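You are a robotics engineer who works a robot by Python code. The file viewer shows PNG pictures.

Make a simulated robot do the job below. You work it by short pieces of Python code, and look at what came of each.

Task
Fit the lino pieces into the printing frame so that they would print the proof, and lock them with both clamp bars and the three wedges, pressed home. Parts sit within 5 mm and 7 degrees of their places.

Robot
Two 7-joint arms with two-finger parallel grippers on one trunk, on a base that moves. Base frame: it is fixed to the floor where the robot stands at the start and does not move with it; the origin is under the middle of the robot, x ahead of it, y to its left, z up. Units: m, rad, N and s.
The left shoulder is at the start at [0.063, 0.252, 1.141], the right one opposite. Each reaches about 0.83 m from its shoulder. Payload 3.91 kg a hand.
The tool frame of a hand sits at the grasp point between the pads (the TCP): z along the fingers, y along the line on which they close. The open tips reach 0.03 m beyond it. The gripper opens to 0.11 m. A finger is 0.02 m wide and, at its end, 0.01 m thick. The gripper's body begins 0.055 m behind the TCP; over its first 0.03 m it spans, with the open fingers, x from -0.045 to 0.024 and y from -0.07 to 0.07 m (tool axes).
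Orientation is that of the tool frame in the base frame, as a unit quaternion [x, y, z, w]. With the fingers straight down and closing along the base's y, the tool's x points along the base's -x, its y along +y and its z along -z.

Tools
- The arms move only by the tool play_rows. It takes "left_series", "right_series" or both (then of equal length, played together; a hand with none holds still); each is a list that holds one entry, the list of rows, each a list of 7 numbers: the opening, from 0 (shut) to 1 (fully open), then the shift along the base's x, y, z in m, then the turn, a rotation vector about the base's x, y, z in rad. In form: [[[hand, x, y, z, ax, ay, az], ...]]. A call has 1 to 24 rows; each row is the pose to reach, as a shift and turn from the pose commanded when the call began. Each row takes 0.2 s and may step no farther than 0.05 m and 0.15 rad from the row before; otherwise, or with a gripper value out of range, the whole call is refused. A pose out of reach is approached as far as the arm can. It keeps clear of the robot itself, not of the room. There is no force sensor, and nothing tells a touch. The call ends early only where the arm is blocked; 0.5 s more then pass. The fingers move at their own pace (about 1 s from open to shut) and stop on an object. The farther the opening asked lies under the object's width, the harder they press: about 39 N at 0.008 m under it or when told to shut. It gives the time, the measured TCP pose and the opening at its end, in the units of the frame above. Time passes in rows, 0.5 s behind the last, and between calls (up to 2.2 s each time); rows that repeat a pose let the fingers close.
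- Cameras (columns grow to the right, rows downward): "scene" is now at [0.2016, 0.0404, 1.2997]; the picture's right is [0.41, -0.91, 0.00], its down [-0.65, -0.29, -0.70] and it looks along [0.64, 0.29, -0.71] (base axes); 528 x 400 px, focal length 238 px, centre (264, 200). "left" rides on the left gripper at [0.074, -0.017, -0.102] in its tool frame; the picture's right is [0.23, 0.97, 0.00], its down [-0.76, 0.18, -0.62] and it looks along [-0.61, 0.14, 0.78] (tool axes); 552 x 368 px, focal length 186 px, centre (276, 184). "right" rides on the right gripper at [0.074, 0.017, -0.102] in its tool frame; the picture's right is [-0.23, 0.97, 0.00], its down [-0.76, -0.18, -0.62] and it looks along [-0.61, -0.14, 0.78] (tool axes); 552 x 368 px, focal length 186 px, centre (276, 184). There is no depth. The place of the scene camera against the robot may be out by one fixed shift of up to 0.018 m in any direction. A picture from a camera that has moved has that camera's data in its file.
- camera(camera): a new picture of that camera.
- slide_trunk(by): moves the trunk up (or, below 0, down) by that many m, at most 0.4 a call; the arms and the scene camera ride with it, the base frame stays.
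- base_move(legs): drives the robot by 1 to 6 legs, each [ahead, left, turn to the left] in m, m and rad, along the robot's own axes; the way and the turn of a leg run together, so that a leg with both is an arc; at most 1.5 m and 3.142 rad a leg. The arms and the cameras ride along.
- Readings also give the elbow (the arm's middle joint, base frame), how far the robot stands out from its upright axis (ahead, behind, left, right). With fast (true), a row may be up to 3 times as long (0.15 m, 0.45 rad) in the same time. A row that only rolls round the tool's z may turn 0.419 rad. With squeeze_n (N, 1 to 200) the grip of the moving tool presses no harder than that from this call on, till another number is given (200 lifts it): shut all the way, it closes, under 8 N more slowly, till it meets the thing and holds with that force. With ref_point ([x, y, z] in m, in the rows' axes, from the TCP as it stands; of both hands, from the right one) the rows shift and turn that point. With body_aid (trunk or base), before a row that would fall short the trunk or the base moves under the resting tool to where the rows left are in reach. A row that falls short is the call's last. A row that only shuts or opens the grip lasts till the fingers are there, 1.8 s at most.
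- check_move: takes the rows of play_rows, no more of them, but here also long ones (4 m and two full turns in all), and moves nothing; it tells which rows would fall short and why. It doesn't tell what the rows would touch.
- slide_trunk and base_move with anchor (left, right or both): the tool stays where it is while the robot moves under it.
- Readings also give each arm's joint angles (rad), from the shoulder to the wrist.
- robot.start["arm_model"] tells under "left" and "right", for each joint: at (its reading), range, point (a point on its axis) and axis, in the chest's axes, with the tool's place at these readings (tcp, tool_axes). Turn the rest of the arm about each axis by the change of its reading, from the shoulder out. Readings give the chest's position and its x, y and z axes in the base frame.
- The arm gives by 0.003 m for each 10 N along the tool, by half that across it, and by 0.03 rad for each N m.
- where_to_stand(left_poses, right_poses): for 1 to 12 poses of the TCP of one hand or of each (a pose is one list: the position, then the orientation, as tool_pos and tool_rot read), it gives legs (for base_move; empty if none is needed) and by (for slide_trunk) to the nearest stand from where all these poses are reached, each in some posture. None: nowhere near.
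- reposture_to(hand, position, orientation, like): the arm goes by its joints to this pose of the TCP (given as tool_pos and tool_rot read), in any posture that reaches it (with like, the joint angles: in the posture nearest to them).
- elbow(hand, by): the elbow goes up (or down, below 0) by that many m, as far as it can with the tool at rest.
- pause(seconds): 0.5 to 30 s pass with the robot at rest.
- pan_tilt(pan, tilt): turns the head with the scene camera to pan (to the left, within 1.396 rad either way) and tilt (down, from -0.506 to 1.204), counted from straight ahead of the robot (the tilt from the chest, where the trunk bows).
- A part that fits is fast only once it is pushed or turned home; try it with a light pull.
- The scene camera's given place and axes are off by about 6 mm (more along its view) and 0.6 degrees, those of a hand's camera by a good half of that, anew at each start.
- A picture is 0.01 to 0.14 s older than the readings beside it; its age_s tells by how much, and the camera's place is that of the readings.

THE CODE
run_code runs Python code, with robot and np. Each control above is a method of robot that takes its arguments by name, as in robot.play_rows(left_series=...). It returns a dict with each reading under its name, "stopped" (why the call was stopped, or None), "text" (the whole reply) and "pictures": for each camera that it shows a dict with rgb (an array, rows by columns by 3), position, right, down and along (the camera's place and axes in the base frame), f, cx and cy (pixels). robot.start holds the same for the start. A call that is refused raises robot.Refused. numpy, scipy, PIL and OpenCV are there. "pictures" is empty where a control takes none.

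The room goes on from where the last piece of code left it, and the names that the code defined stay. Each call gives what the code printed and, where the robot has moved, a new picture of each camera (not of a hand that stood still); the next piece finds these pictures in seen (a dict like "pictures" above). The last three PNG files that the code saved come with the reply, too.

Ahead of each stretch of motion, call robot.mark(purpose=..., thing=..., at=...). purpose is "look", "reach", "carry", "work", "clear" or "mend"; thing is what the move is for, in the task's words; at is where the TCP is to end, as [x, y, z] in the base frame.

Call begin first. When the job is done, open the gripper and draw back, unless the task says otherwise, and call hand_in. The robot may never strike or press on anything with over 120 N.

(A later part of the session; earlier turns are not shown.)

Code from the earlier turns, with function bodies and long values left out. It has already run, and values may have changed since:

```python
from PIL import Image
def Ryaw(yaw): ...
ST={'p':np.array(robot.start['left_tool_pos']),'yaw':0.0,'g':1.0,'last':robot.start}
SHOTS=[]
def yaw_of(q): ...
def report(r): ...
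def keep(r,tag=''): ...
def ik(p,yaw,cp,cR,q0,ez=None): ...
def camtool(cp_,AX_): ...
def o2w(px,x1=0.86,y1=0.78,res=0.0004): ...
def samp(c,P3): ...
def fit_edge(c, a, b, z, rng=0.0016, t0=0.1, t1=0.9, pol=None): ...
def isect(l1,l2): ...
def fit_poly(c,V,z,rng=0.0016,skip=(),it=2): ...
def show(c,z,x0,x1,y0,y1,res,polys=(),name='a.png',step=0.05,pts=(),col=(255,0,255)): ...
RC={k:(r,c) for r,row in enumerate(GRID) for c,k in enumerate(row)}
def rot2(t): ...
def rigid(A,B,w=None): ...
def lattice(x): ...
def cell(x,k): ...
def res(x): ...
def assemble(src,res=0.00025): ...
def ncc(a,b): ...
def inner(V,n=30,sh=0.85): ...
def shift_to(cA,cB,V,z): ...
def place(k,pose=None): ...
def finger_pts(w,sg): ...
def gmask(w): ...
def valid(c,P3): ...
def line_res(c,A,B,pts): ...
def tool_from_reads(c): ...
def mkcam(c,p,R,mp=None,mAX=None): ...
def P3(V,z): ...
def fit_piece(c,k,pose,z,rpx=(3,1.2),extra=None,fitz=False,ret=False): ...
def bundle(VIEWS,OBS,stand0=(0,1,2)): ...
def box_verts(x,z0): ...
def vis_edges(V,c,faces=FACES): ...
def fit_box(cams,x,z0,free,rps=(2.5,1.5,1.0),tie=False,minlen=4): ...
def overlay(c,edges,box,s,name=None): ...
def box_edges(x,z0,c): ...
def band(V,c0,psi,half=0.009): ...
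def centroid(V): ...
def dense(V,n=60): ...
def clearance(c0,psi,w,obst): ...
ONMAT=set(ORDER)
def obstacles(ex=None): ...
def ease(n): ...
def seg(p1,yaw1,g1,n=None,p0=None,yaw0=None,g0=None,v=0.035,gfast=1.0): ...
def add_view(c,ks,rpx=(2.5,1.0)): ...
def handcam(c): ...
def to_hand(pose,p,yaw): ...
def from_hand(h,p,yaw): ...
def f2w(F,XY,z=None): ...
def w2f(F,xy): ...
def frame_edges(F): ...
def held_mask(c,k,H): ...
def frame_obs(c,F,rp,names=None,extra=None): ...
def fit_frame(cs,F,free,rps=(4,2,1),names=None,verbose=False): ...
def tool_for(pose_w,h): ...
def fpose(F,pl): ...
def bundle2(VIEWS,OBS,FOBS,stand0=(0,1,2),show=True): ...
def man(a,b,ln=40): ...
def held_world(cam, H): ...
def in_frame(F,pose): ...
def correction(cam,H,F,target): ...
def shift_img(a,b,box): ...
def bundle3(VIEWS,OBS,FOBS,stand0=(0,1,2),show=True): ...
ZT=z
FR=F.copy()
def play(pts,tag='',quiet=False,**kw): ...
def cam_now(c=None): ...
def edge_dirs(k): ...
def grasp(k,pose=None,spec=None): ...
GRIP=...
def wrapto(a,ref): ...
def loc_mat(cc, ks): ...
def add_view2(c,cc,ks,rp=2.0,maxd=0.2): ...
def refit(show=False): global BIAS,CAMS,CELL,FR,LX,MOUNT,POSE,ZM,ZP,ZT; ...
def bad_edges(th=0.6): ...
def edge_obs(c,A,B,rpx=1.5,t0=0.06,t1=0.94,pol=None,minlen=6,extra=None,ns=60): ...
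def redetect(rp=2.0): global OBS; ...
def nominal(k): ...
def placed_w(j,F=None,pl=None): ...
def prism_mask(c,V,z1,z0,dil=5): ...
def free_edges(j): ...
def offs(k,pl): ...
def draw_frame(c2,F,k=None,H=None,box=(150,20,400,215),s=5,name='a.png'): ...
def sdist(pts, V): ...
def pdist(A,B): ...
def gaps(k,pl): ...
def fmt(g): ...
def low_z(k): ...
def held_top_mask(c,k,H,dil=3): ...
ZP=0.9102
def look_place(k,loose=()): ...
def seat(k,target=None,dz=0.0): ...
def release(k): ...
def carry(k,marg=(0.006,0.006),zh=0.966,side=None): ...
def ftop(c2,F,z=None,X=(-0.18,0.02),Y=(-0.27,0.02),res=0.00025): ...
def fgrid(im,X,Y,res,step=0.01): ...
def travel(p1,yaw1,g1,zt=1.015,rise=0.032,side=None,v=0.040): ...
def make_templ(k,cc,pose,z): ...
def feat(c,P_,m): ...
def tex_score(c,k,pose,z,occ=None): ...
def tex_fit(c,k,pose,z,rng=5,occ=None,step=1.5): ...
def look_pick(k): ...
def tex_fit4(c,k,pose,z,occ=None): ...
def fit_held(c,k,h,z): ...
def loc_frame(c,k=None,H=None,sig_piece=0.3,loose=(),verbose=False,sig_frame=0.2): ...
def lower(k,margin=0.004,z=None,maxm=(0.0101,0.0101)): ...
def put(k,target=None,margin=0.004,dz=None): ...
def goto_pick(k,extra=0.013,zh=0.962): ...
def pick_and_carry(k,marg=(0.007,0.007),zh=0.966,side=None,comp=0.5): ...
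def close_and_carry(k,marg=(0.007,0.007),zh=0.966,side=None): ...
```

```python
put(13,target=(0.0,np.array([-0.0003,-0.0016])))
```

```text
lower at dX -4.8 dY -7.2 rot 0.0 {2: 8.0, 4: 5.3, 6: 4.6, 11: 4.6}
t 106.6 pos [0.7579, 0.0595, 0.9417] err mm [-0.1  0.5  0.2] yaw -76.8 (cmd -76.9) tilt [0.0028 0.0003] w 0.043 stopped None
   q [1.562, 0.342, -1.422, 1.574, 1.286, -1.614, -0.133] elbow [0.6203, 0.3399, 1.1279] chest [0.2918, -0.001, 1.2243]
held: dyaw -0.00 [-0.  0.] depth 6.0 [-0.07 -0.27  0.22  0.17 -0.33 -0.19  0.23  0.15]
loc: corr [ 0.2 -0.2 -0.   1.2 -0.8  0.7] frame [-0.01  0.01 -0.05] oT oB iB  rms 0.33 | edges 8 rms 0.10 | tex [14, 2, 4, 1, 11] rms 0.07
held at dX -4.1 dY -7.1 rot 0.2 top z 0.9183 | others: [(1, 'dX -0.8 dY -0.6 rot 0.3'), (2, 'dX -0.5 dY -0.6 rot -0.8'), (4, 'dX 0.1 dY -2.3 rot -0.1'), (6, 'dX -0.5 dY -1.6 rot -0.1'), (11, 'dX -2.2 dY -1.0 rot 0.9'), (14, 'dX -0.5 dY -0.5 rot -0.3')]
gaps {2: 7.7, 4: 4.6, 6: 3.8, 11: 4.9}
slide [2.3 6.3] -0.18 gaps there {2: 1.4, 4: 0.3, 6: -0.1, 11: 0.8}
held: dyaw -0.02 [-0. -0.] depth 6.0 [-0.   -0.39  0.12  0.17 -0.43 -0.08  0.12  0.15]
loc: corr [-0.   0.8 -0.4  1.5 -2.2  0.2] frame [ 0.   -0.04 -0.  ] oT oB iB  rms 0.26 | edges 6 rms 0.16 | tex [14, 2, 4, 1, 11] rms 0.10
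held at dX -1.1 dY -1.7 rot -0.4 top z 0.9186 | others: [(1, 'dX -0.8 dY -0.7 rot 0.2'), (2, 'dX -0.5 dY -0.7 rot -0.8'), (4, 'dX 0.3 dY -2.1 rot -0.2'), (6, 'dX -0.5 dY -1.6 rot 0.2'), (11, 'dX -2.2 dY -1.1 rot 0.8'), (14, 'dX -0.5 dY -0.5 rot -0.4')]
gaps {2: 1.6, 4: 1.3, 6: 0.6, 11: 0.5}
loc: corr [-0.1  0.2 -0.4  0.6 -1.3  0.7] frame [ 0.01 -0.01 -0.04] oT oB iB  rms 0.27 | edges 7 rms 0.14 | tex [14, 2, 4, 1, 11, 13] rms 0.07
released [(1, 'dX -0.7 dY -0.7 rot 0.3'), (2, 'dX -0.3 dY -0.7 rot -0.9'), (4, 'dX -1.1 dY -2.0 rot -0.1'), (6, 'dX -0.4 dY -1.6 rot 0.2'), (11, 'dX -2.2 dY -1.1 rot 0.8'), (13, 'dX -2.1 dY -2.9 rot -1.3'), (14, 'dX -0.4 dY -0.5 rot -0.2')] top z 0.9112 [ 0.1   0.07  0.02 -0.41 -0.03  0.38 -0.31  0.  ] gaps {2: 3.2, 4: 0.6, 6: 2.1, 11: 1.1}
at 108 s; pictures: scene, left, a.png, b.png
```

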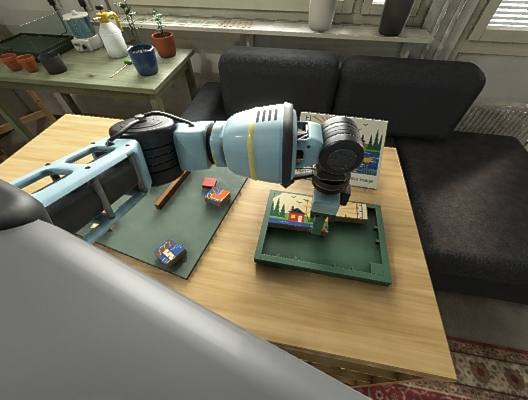

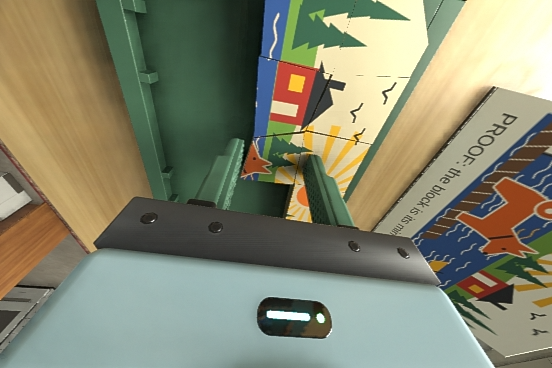

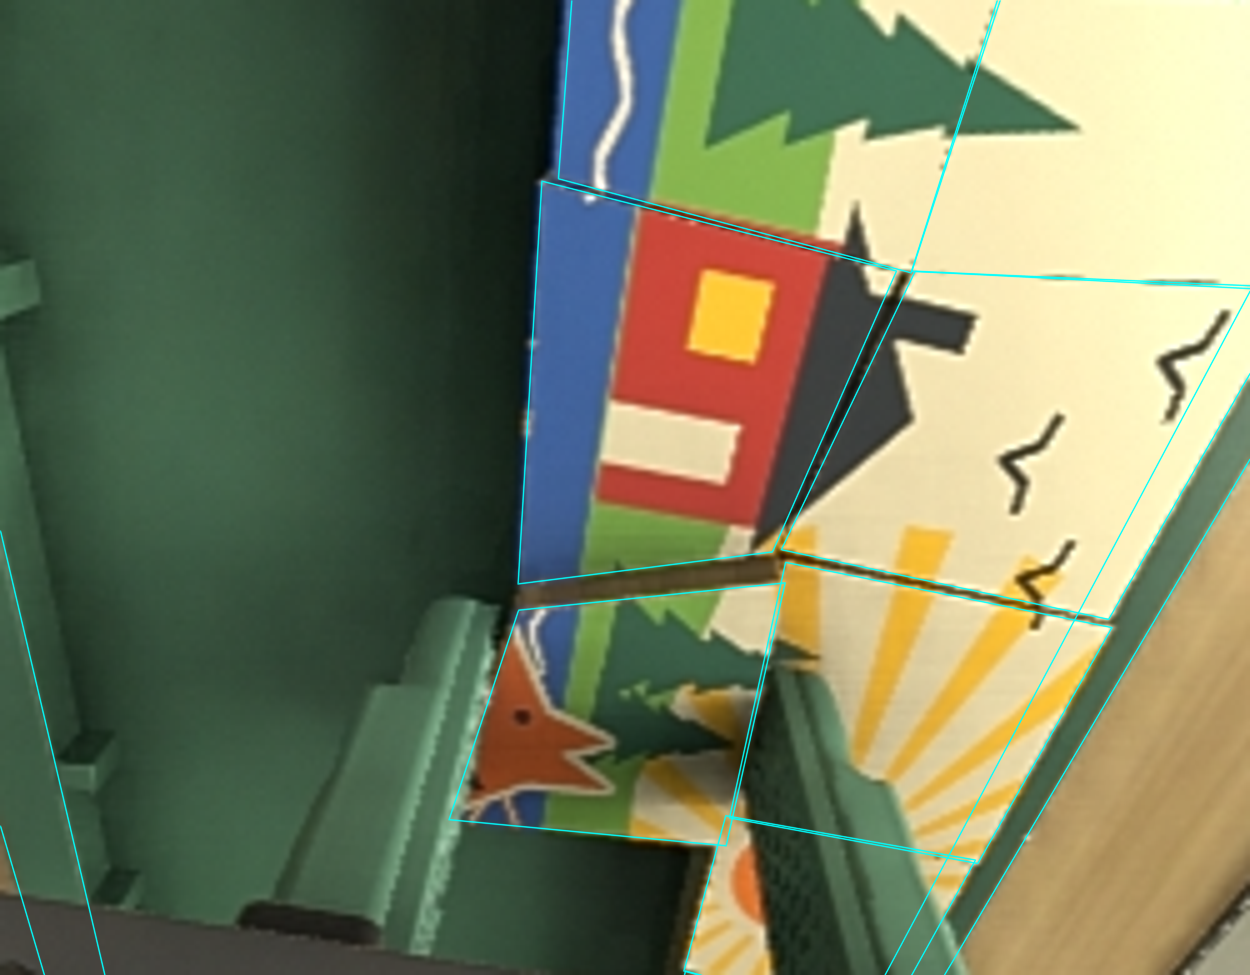

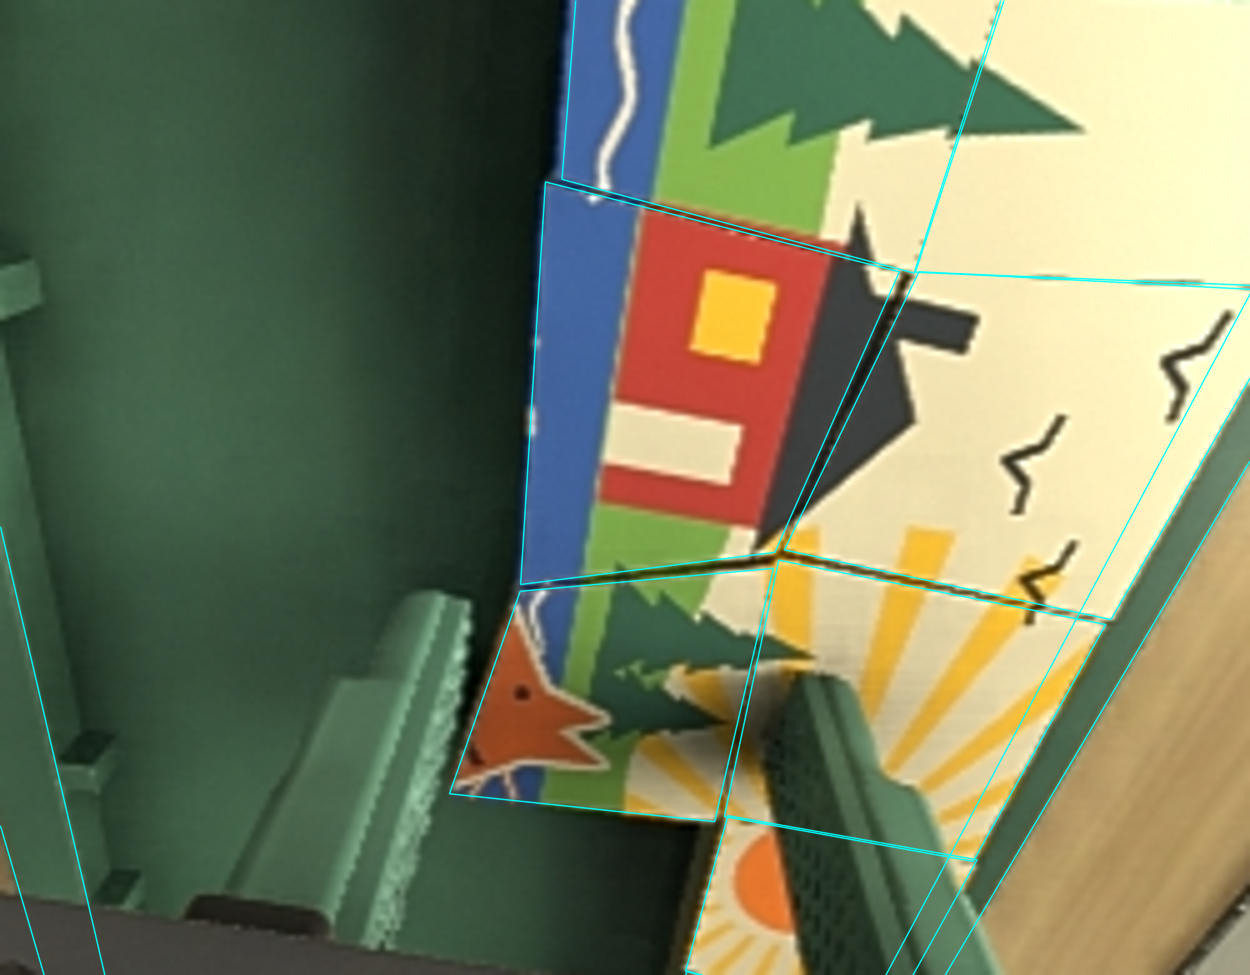

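```python
goto_pick(10)
```

```text
opening extra 0.013
t 112.0 pos [0.5481, 0.5242, 0.962] err mm [-0.2 -1.8  0. ] yaw -149.6 (cmd -149.8) tilt [0.0039 0.001 ] w 0.054 stopped None
   q [1.449, 1.84, -1.454, 2.119, 1.511, -1.267, -2.314] elbow [0.259, 0.5798, 1.2449] chest [0.2924, -0.0012, 1.2238]
view corr [-0.2 -0.2  0.  -0.1  0.2  2.9]
piece moved -0.12 [-0.29 -0.2 ] [-0.48 -0.32 -0.07 -0.17 -0.32 -0.09 -0.07 -0.14]
clear [(13.3, 9), (70.8, 9)] w 0.0416 corr [-1.6  2.3]
at 112 s; pictures: scene, left, a.png
```

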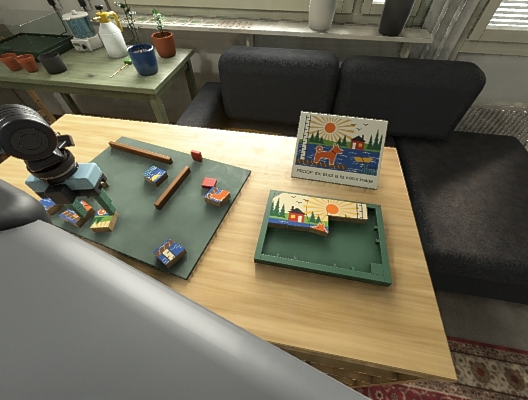

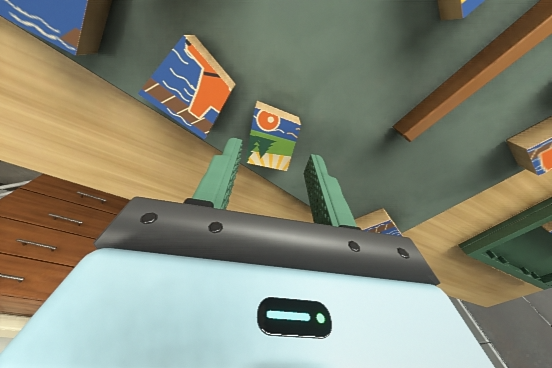

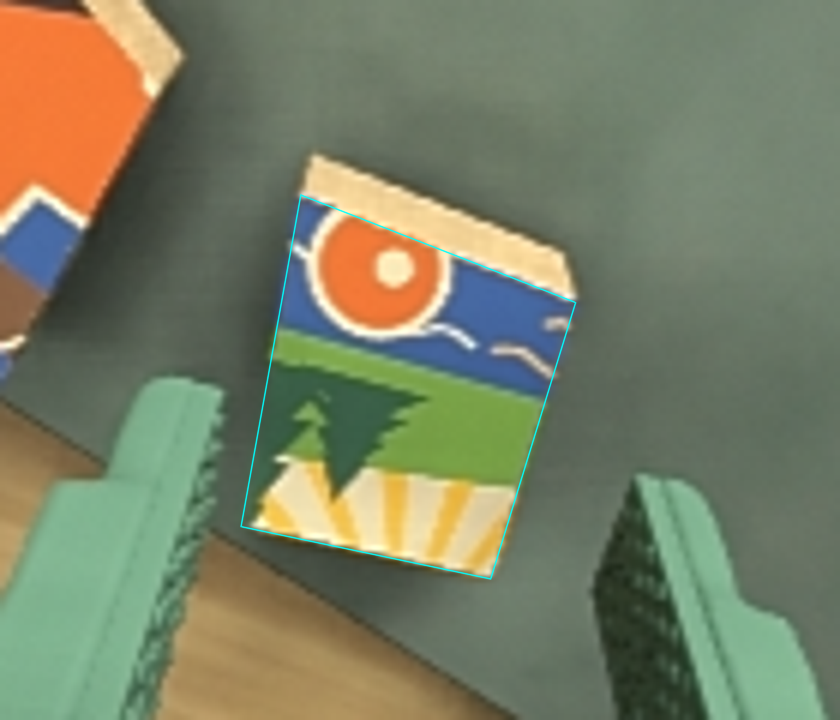

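```python
add_view2(SHOTS[-1],ST['pick']['cc'],ONMAT)
pick_and_carry(10,marg=(0.007,0.008),comp=0.7)
```

```text
before closing [0.5 0.4] depth 5.2
closed w 0.0405 expected 0.0416 in hand: dyaw -0.01 [0.3 0.1] depth 5.5 [-0.37  0.13  0.23 -0.07 -0.15  0.07  0.15 -0.05]
t 120.5 pos [0.7658, 0.0087, 0.9638] err mm [-0.4 -2.  -2.2] yaw 17.9 (cmd 18.1) tilt [0.0056 0.0029] w 0.0405 stopped None
   q [1.59, 0.192, -1.375, 1.457, 1.278, -1.676, 1.534] elbow [0.6338, 0.2863, 1.1291] chest [0.2933, -0.0002, 1.2225]
held: dyaw -0.00 [-0.1 -0. ] depth 5.5 [-0.1   0.11  0.15 -0.12  0.11 -0.12 -0.22  0.28]
loc: corr [ 0.5 -0.4  0.1  1.2  0.9 -2.5] frame [-0.02  0.02  0.09] oR oB oL iR iL  rms 0.33 | edges 8 rms 0.28 | tex [14, 6, 1, 11, 13] rms 0.10
held at dX -8.8 dY -10.7 rot -0.4 top z 0.9399 | others: [(1, 'dX -0.7 dY -0.4 rot 0.2'), (4, 'dX -1.2 dY -2.0 rot -0.1'), (6, 'dX -0.6 dY -1.8 rot 0.0'), (11, 'dX -2.1 dY -0.7 rot 0.8'), (13, 'dX -2.0 dY -2.4 rot -1.2'), (14, 'dX -1.1 dY -0.2 rot -0.4')]
at 121 s; pictures: scene, left, a.png
```

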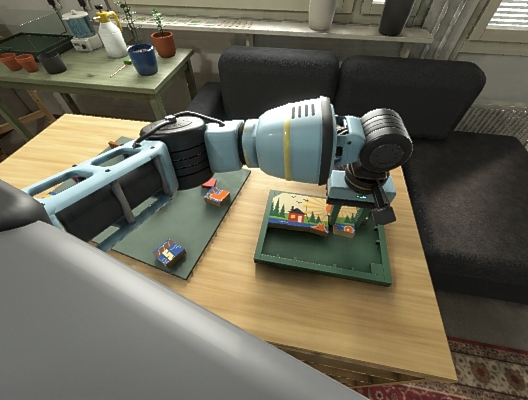

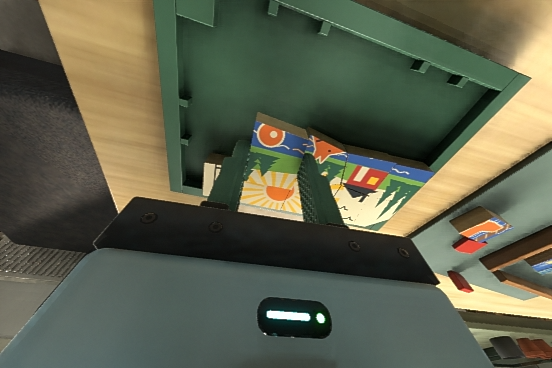

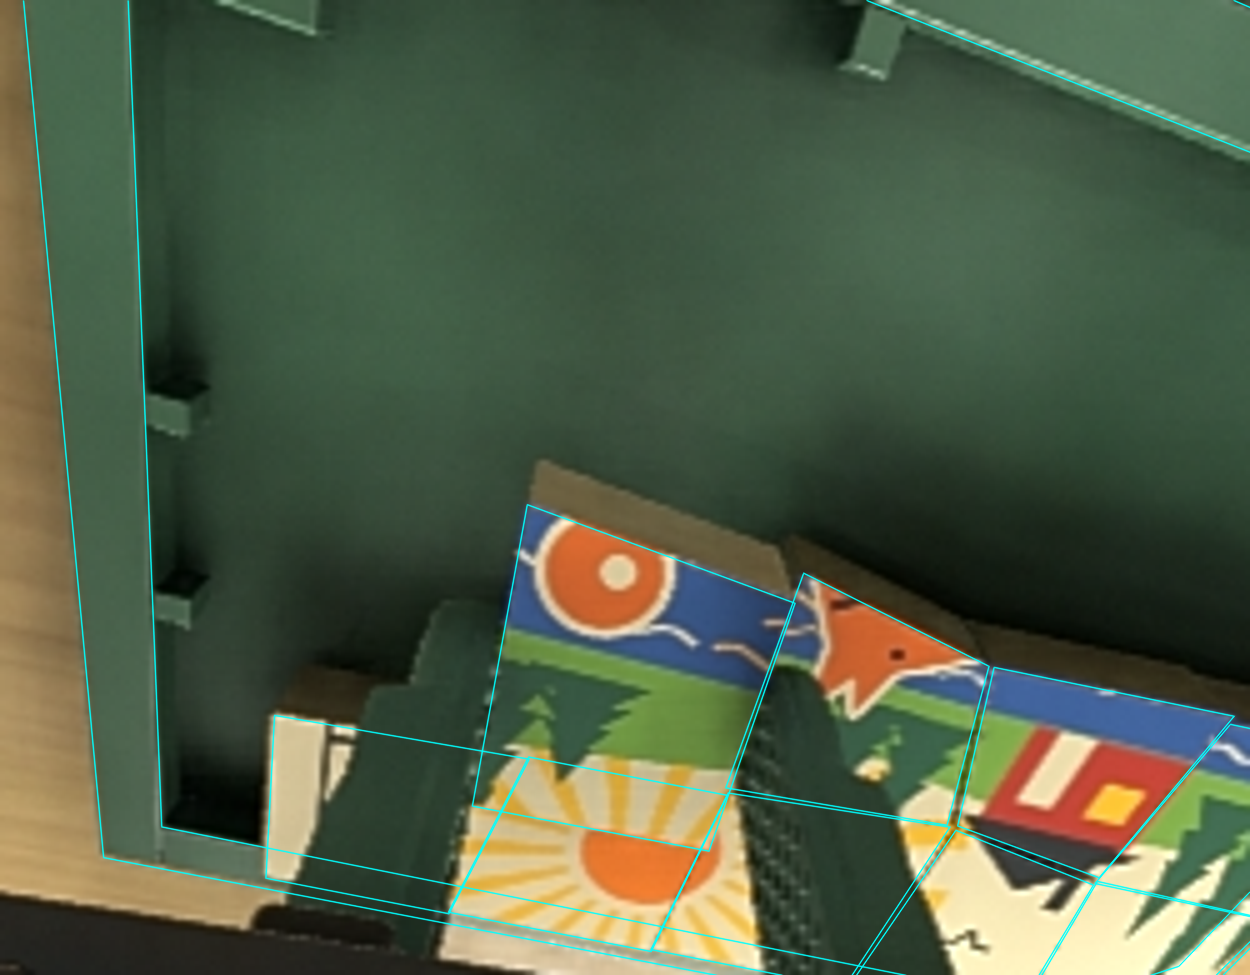

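```python
put(10,target=(0.0,np.array([-0.0006,-0.0014])))
```

```text
lower at dX -4.8 dY -7.6 rot 0.0 {4: 6.7, 6: 4.4, 12: 4.9, 13: 4.6}
t 121.6 pos [0.7668, 0.013, 0.9418] err mm [-1.5  0.2  0.3] yaw 17.8 (cmd 18.1) tilt [0.0056 0.0029] w 0.0405 stopped None
   q [1.555, 0.201, -1.391, 1.442, 1.248, -1.642, 1.513] elbow [0.6297, 0.2916, 1.1223] chest [0.2932, -0.0002, 1.2225]
held: dyaw 0.07 [-0.  0.] depth 5.6 [ 0.16 -0.04  0.12 -0.22 -0.19  0.51 -0.09 -0.  ]
loc: corr [ 0.4 -0.5 -0.4  2.1  1.  -0.1] frame [-0.02  0.02 -0.01] oR oB oL iR iB iL  rms 0.22 | edges 6 rms 0.23 | tex [14, 6, 1, 11, 13] rms 0.10
held at dX -5.8 dY -7.2 rot -0.3 top z 0.9176 | others: [(1, 'dX -0.7 dY -0.2 rot 0.3'), (6, 'dX -0.6 dY -2.0 rot 0.1'), (11, 'dX -2.1 dY -0.5 rot 0.7'), (13, 'dX -1.9 dY -2.2 rot -1.0'), (14, 'dX -1.4 dY -0.1 rot -0.5')]
gaps {4: 7.0, 6: 5.2, 12: 6.0, 13: 4.5}
slide [3.5 7. ] 0.28 gaps there {4: -0.6, 6: -0.1, 12: 0.5, 13: -1.1}
held: dyaw 0.06 [-0.  0.] depth 5.6 [ 0.14 -0.13  0.18 -0.14 -0.27  0.33 -0.04  0.04]
loc: corr [ 0.3 -0.4 -0.4  1.9  1.5 -0.2] frame [-0.01  0.02 -0.  ] oR oB oL iR iB iL  rms 0.19 | edges 7 rms 0.25 | tex [14, 6, 1, 11, 13] rms 0.10
held at dX 0.3 dY -1.5 rot 0.3 top z 0.9178 | others: [(1, 'dX -0.8 dY -0.2 rot 0.3'), (6, 'dX 0.0 dY -1.6 rot 0.2'), (11, 'dX -2.1 dY -0.4 rot 0.8'), (12, 'dX -0.1 dY -1.6 rot -0.1'), (13, 'dX -0.7 dY -0.3 rot -0.1'), (14, 'dX -1.3 dY -0.1 rot -0.6')]
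gaps {4: -0.6, 6: -0.3, 12: 0.2, 13: 1.0}
loc: corr [ 0.  -0.7 -0.6  4.2  2.4 -0. ] frame [-0.    0.03 -0.01] oR oB oL iR iB iL  rms 0.18 | edges 7 rms 0.22 | tex [14, 4, 6, 1, 11, 13, 10] rms 0.11
released [(1, 'dX -0.9 dY -0.2 rot 0.2'), (4, 'dX -1.1 dY -1.6 rot -0.1'), (6, 'dX -0.0 dY -1.8 rot 0.2'), (10, 'dX -0.2 dY -1.8 rot 1.1'), (11, 'dX -2.3 dY 0.0 rot 0.1'), (13, 'dX -0.8 dY 0.2 rot -0.2'), (14, 'dX -1.1 dY -0.2 rot -0.5')] top z 0.9107 [ 0.33  0.13 -0.15 -0.15  0.02  0.33 -0.19 -0.23] gaps {4: -0.2, 6: -0.1, 12: 0.3, 13: 1.5}
at 123 s; pictures: scene, left, a.png, b.png
```

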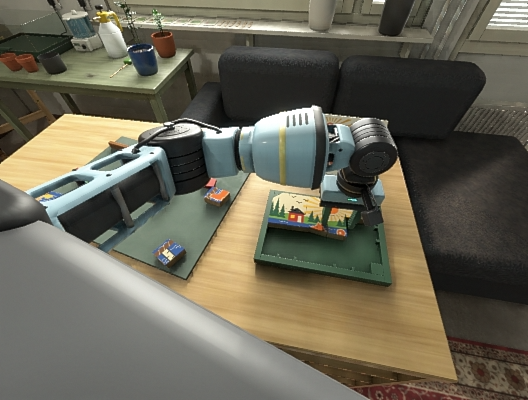

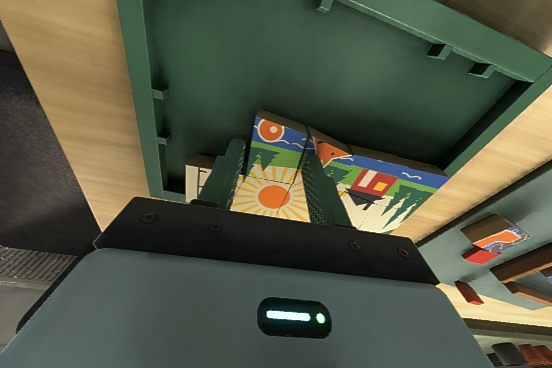

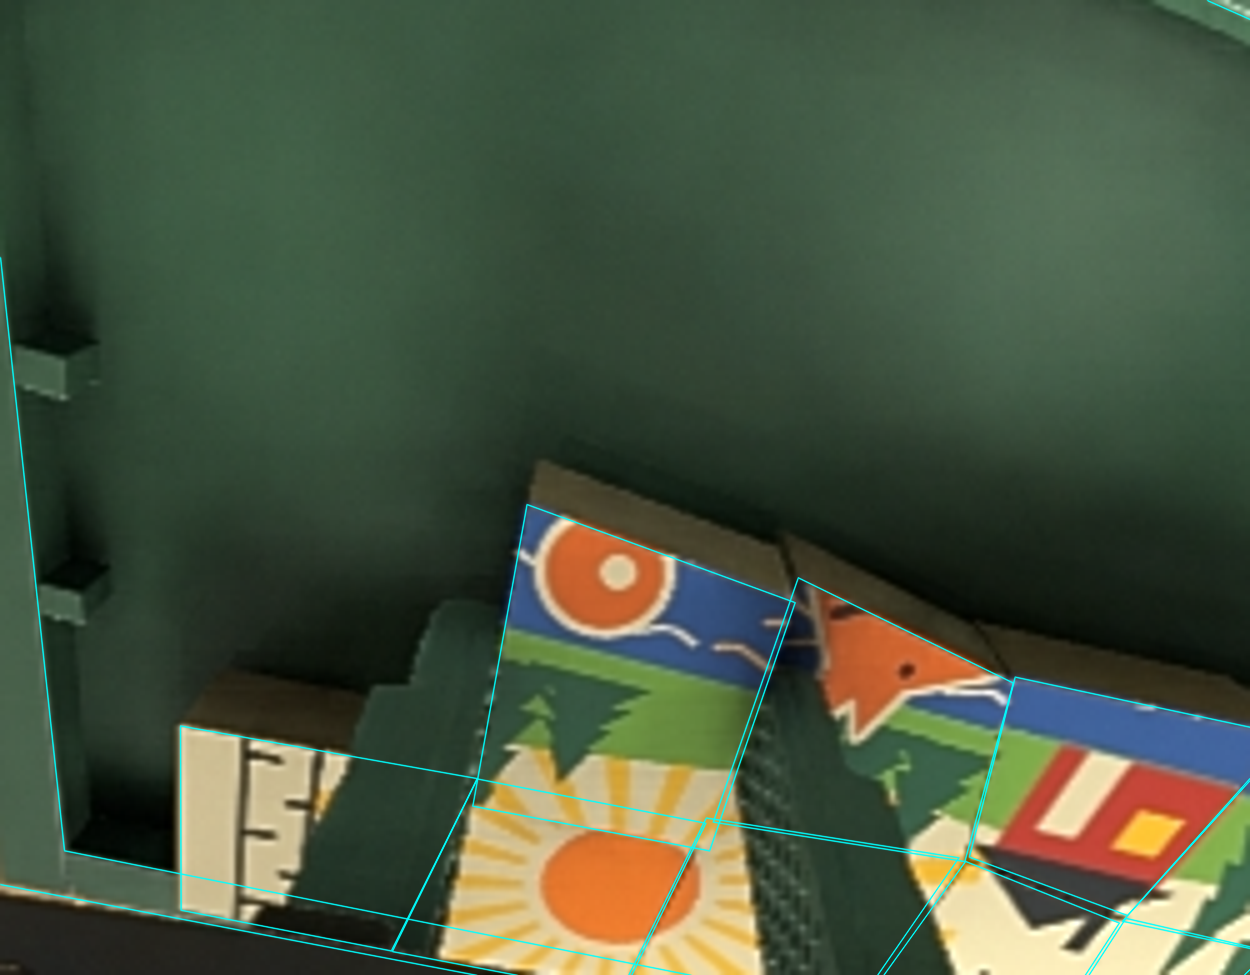

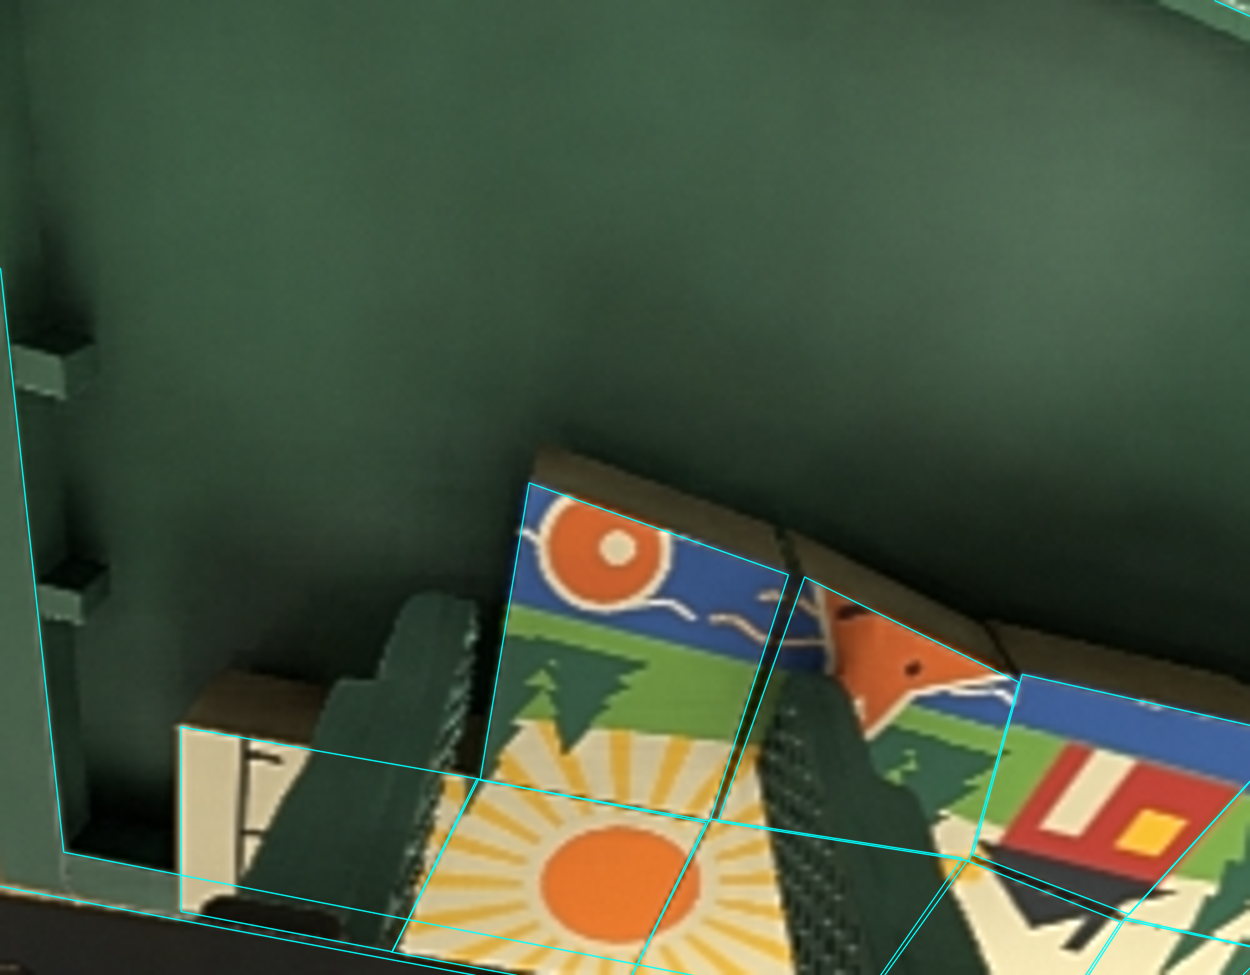

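```python
DEPTH=0.0042
def low_z(k):
    r,c=RC[k]; free=(GRIP[k][0]=='TB' and r==0) or (GRIP[k][0]=='LR' and c==0)
    return ZP-ST['H'][1]+0.0008 if free else ZP+0.03+0.0032
def pick_and_carry(k,marg=(0.007,0.007),zh=0.967,side=None,comp=0.5):
    pk=ST['pick']; assert pk['k']==k; cc=pk['cc']
    p=np.r_[pk['g']+comp*(ST['p'][:2]-cc['TP'][:2]),ZT+0.03-DEPTH]; yw=pk['psi']; go=ST['g']
    play([[go,p[0],p[1],p[2]+0.016,yw],[go,p[0],p[1],p[2]+0.005,yw],[go,*p,yw]],'at%d'%k,quiet=True)
    h0=to_hand(pk['pose'],np.r_[pk['g'],0],pk['psi']); H,o=fit_held(SHOTS[-1],k,h0,-0.026)
    d=(place(k,H[0]).mean(0)-place(k,h0).mean(0))*1000; print('before closing',np.round(d,1),'depth %.1f'%((0.03+H[1])*1000))
    if abs(d[1])>4.5 or not 0.003<0.03+H[1]<0.007: raise RuntimeError('check before closing')
    close_and_carry(k,marg,zh,side)
def close_and_carry(k,marg=(0.007,0.007),zh=0.967,side=None):
    pk=ST['pick']; h0=to_hand(pk['pose'],np.r_[pk['g'],0],pk['psi'])
    r=play([[0,*ST['p'],ST['yaw']]],'closed%d'%k,quiet=True,squeeze_n=15)
    H,o=fit_held(SHOTS[-1],k,h0,-0.026)
    print('closed w',r['left_grip_width'],'expected',round(pk['w'],4),'in hand: dyaw %.2f'%np.degrees(H[0][0]-h0[0]),np.round((place(k,H[0]).mean(0)-place(k,h0).mean(0))*1000,1),'depth %.1f'%((0.03+H[1])*1000),np.round(o[3],2))
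    ST['H']=H
    if abs(r['left_grip_width']-pk['w'])>0.004 or not 0.0028<0.03+H[1]<0.0075: raise RuntimeError('check grip')
    carry(k,marg,zh,side)
goto_pick(5,extra=0.011,zh=0.972)
```

```text
opening extra 0.011
t 127.6 pos [0.6183, 0.6521, 0.9711] err mm [-0.3 -0.4 -0.9] yaw -17.1 (cmd -17.4) tilt [-0.0003 -0.002 ] w 0.0608 stopped None
   q [1.318, 1.635, -1.225, 1.515, 1.62, -1.37, -0.419] elbow [0.3263, 0.5855, 1.223] chest [0.2932, -0.0003, 1.2226]
view corr [ 0.3 -1.7  0.1 -0.2 -0.   2.2]
piece moved -0.11 [-0.01 -0.06] [-0.2   0.13 -0.    0.07 -0.02 -0.    0.27 -0.16]
clear [(31.2, 9), (13.2, 'WL')] w 0.0496 corr [0.7 2. ]
at 128 s; pictures: scene, left, a.png
```

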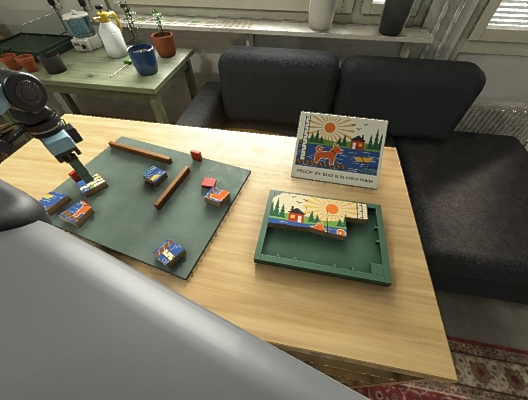

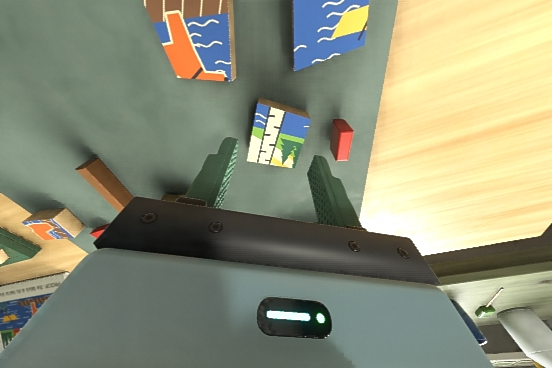

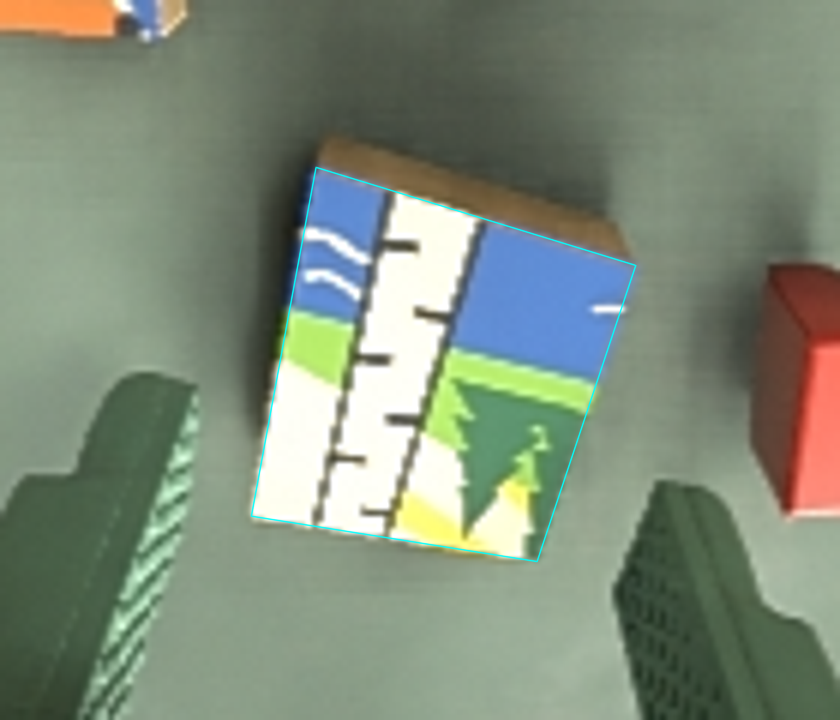

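```python
add_view2(SHOTS[-1],ST['pick']['cc'],ONMAT)
pick_and_carry(5,comp=0.6)
```

```text
before closing [0.8 0.5] depth 5.9
closed w 0.0488 expected 0.0496 in hand: dyaw -0.05 [ 1.  -0.2] depth 5.6 [-0.08  0.02 -0.33  0.31  0.28 -0.58  0.05 -0.02]
t 134.6 pos [0.7751, -0.0361, 0.9663] err mm [-1.9 -3.6 -0.7] yaw 15.7 (cmd 16.0) tilt [0.002  0.0003] w 0.0487 stopped None
   q [1.611, 0.052, -1.384, 1.288, 1.274, -1.662, 1.473] elbow [0.6342, 0.2415, 1.1356] chest [0.2932, -0.0002, 1.2225]
held: dyaw -0.04 [0.1 0. ] depth 5.5 [-0.31  0.07 -0.18  0.36  0.13 -0.36  0.2  -0.08]
loc: corr [-0.2  0.1  0.1  1.3  0.7 -1. ] frame [ 0.01 -0.    0.07] oB oL iR iL  rms 0.29 | edges 10 rms 0.20 | tex [14, 2, 6, 12, 1, 11, 13, 10] rms 0.09
held at dX -10.0 dY -10.7 rot -0.5 top z 0.9422 | others: [(1, 'dX -0.7 dY -0.3 rot 0.1'), (2, 'dX -0.2 dY -0.5 rot -1.1'), (6, 'dX -0.0 dY -1.8 rot 0.2'), (10, 'dX -0.2 dY -1.6 rot 1.1'), (11, 'dX -2.3 dY 0.1 rot 0.0'), (12, 'dX -0.3 dY -1.8 rot -0.1'), (13, 'dX -0.8 dY 0.5 rot -0.2'), (14, 'dX -1.2 dY -0.1 rot -0.3')]
at 135 s; pictures: scene, left, a.png
```

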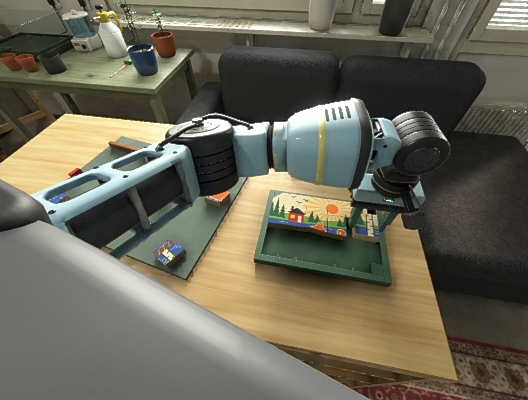

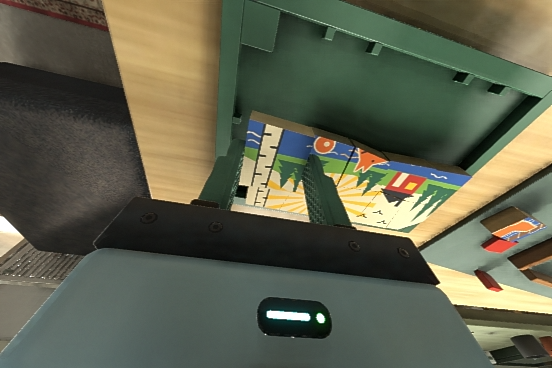

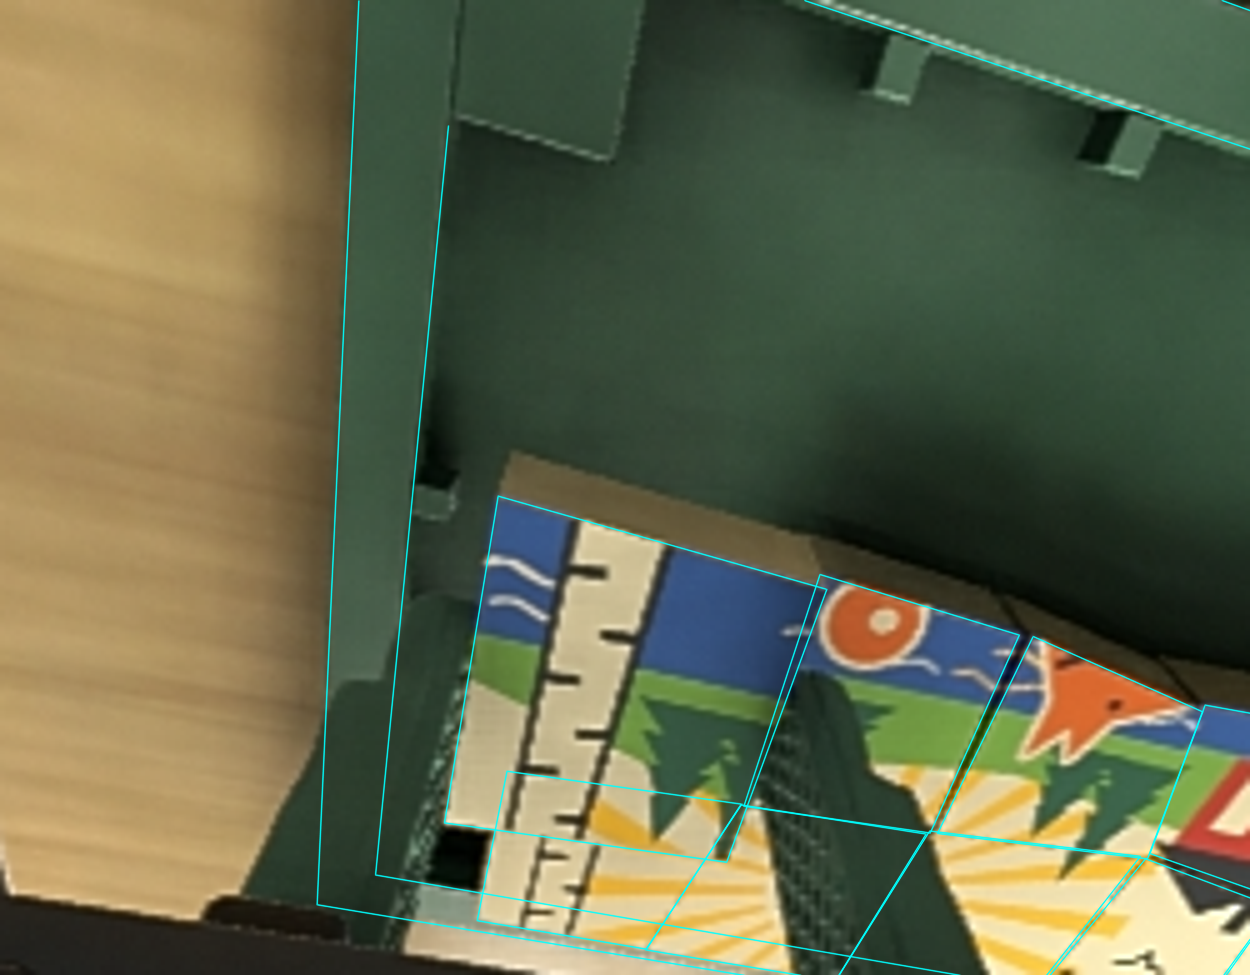

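```python
put(5,target=(0.0,np.array([-0.0007,-0.0012])))
```

```text
lower at dX -4.8 dY -7.0 rot 0.0 {6: 7.0, 12: 4.8, 10: 4.7}
t 135.8 pos [0.78, -0.0324, 0.9436] err mm [ 1.  -1.9  0.7] yaw 16.2 (cmd 16.1) tilt [0.0037 0.0025] w 0.0487 stopped None
   q [1.578, 0.054, -1.4, 1.26, 1.244, -1.625, 1.456] elbow [0.6356, 0.239, 1.1258] chest [0.2932, -0.0003, 1.2225]
held: dyaw 0.06 [-0.1  0. ] depth 5.6 [-0.21 -0.03 -0.08  0.35  0.11 -0.76  0.12  0.06]
loc: corr [-0.2 -0.1 -1.7  0.5  2.1 -0.4] frame [0.01 0.01 0.04] oR oB oL iR iL  rms 0.34 | edges 9 rms 0.16 | tex [14, 2, 12, 1, 11, 13, 10] rms 0.08
held at dX -5.4 dY -8.3 rot 0.1 top z 0.9185 | others: [(1, 'dX -0.9 dY -0.1 rot 0.0'), (2, 'dX -0.3 dY -0.3 rot -1.3'), (10, 'dX -0.3 dY -1.5 rot 1.1'), (11, 'dX -2.4 dY 0.2 rot -0.2'), (12, 'dX -0.4 dY -1.7 rot -0.2'), (13, 'dX -0.9 dY 0.6 rot -0.2'), (14, 'dX -1.2 dY -0.0 rot -0.3')]
gaps {6: 8.4, 12: 5.3, 10: 6.1}
slide [2.7 8.1] -0.13 gaps there {6: 0.7, 12: 0.2, 10: -0.9}
held: dyaw -0.02 [ 0. -0.] depth 5.5 [-0.13 -0.02 -0.11  0.27  0.14 -0.54  0.06  0.07]
loc: corr [ 0.  -0.9 -0.8  0.5  1.7 -0.4] frame [-0.    0.04  0.02] oR oB oL iR iB iL  rms 0.21 | edges 8 rms 0.18 | tex [14, 2, 6, 12, 1, 11, 13, 10] rms 0.07
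held at dX -1.4 dY -1.2 rot 0.1 top z 0.9192 | others: [(1, 'dX -1.0 dY 0.0 rot 0.0'), (2, 'dX -0.4 dY -0.2 rot -1.4'), (6, 'dX -0.1 dY -1.8 rot 0.2'), (10, 'dX -0.3 dY -1.0 rot 0.3'), (11, 'dX -2.5 dY 0.3 rot -0.1'), (12, 'dX -0.5 dY -1.6 rot -0.4'), (13, 'dX -1.0 dY 0.7 rot -0.1'), (14, 'dX -1.3 dY 0.1 rot -0.2')]
gaps {6: 1.4, 12: 0.7, 10: 0.0}
loc: corr [-0.  -0.8 -1.6  2.   1.7  0.7] frame [ 0.    0.03 -0.04] oR oB oL iR iB iL  rms 0.28 | edges 10 rms 0.18 | tex [14, 2, 6, 12, 1, 11, 13, 10, 5] rms 0.08
released [(1, 'dX -1.0 dY 0.0 rot 0.1'), (2, 'dX -0.4 dY -0.1 rot -1.4'), (5, 'dX -0.4 dY -0.8 rot -0.1'), (6, 'dX -0.1 dY -1.7 rot 0.2'), (10, 'dX -0.3 dY -0.6 rot -0.0'), (11, 'dX -2.5 dY 0.4 rot -0.2'), (12, 'dX -0.3 dY -1.6 rot -0.3'), (13, 'dX -1.0 dY 0.7 rot -0.2'), (14, 'dX -1.4 dY 0.2 rot -0.1')] top z 0.9100 [ 0.42  0.38 -0.19 -0.22  0.11  0.27 -0.24 -0.44] gaps {6: 0.3, 12: -0.1, 10: 0.2}
at 137 s; pictures: scene, left, a.png, b.png
```

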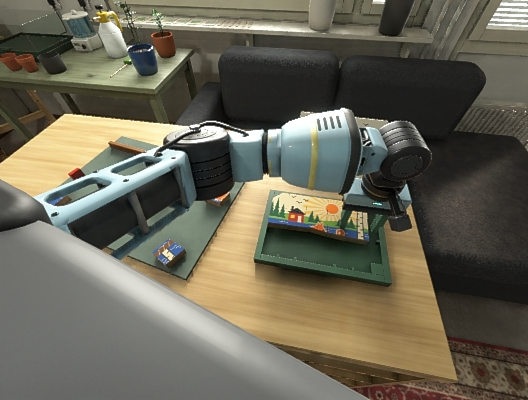

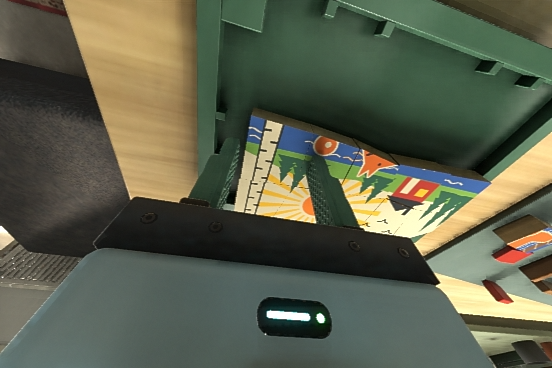

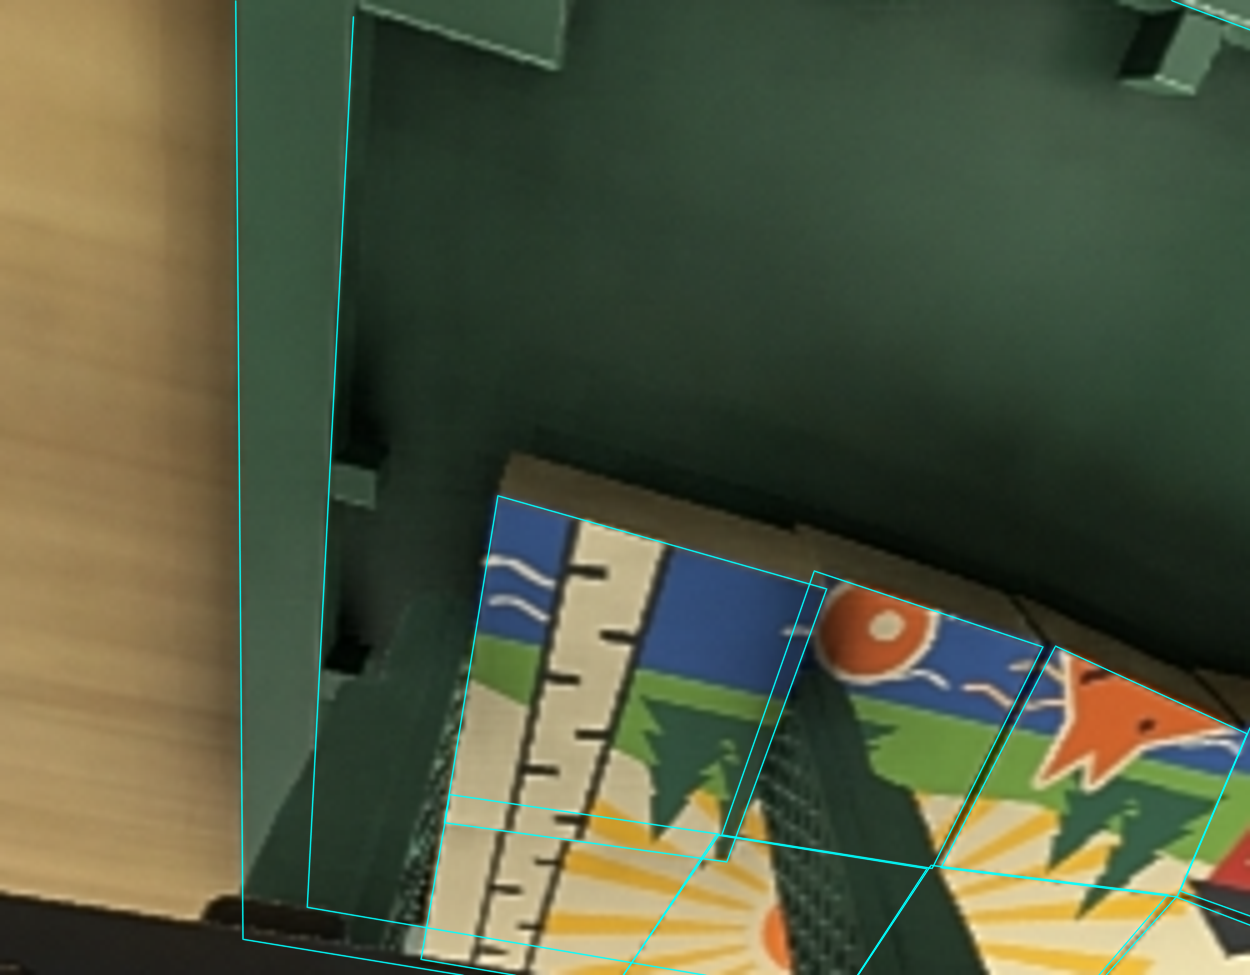

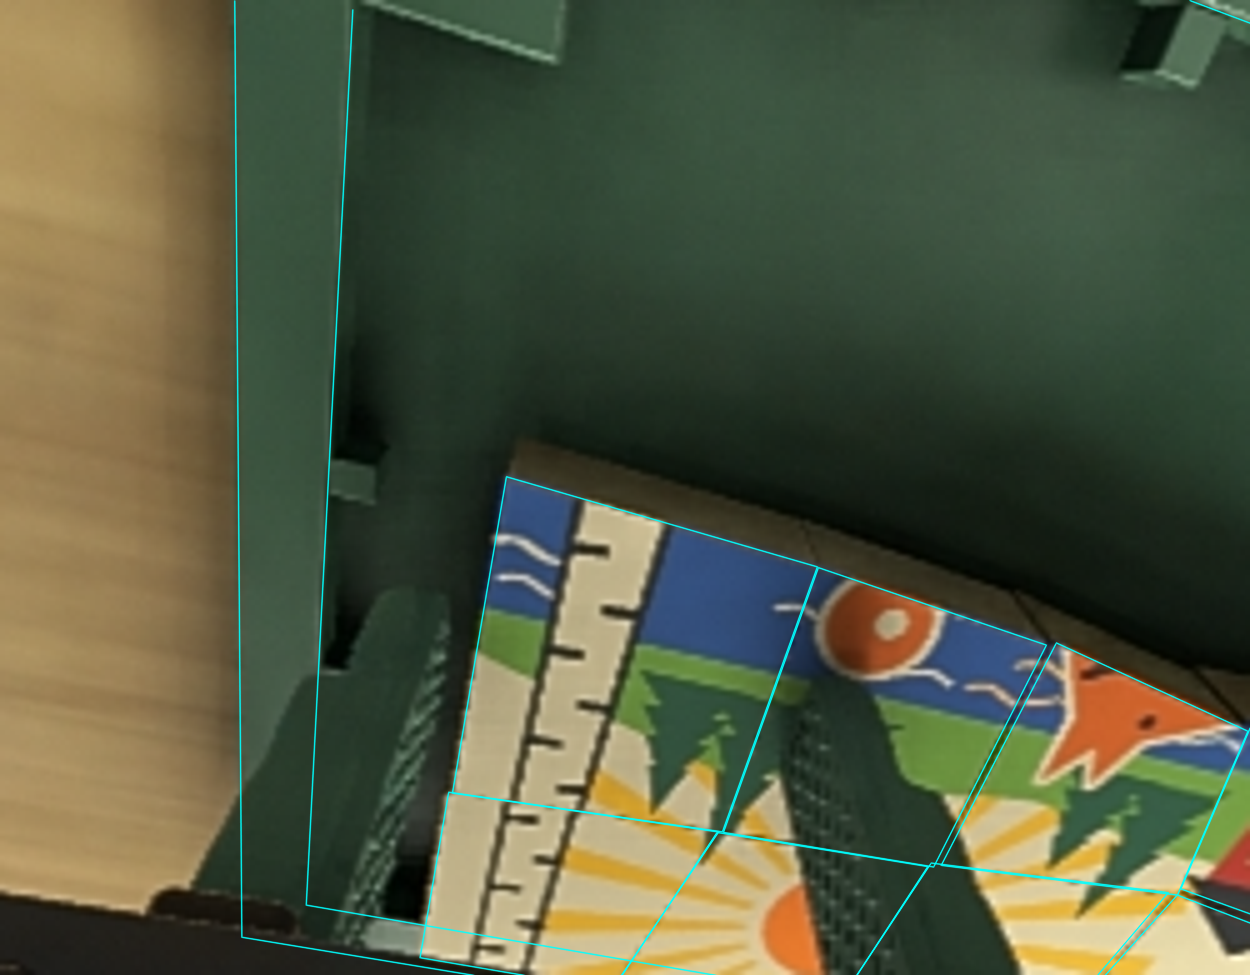

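```python
c2,F,_,_=ST['loc']; KEEP={'rel5':(c2,F)}
c3_,F3_,_,_=loc_frame([c for c in SHOTS if c['tag']=='over10'][0],10,(to_hand((0,np.zeros(2)),np.zeros(3),0),-0.025)) if False else (None,)*4
X=(-0.19,-0.04);Y=(-0.27,0.02)
Image.fromarray(fgrid(ftop(c2,F,z=FR[6],X=X,Y=Y,res=0.0002),X,Y,0.0002)).save('b.png')
goto_pick(3)
```

```text
opening extra 0.013
t 142.0 pos [0.7181, 0.5224, 0.9612] err mm [-0.9  0.2 -0.8] yaw -96.0 (cmd -96.0) tilt [ 0.0028 -0.0001] w 0.057 stopped None
   q [1.494, 1.333, -1.307, 1.59, 1.482, -1.468, -1.428] elbow [0.4133, 0.5702, 1.1835] chest [0.2934, -0.0003, 1.222]
view corr [-0.7 -0.6 -0.1 -0.1  0.2  0.4]
piece moved -0.33 [-0.04  0.04] [ 0.59 -0.2   0.02  0.01 -0.01  0.06 -0.08  0.15]
clear [(61.5, 'SB'), (23.9, 'LB')] w 0.0434 corr [ 0.8 -0.2]
at 142 s; pictures: scene, left, b.png, a.png
```

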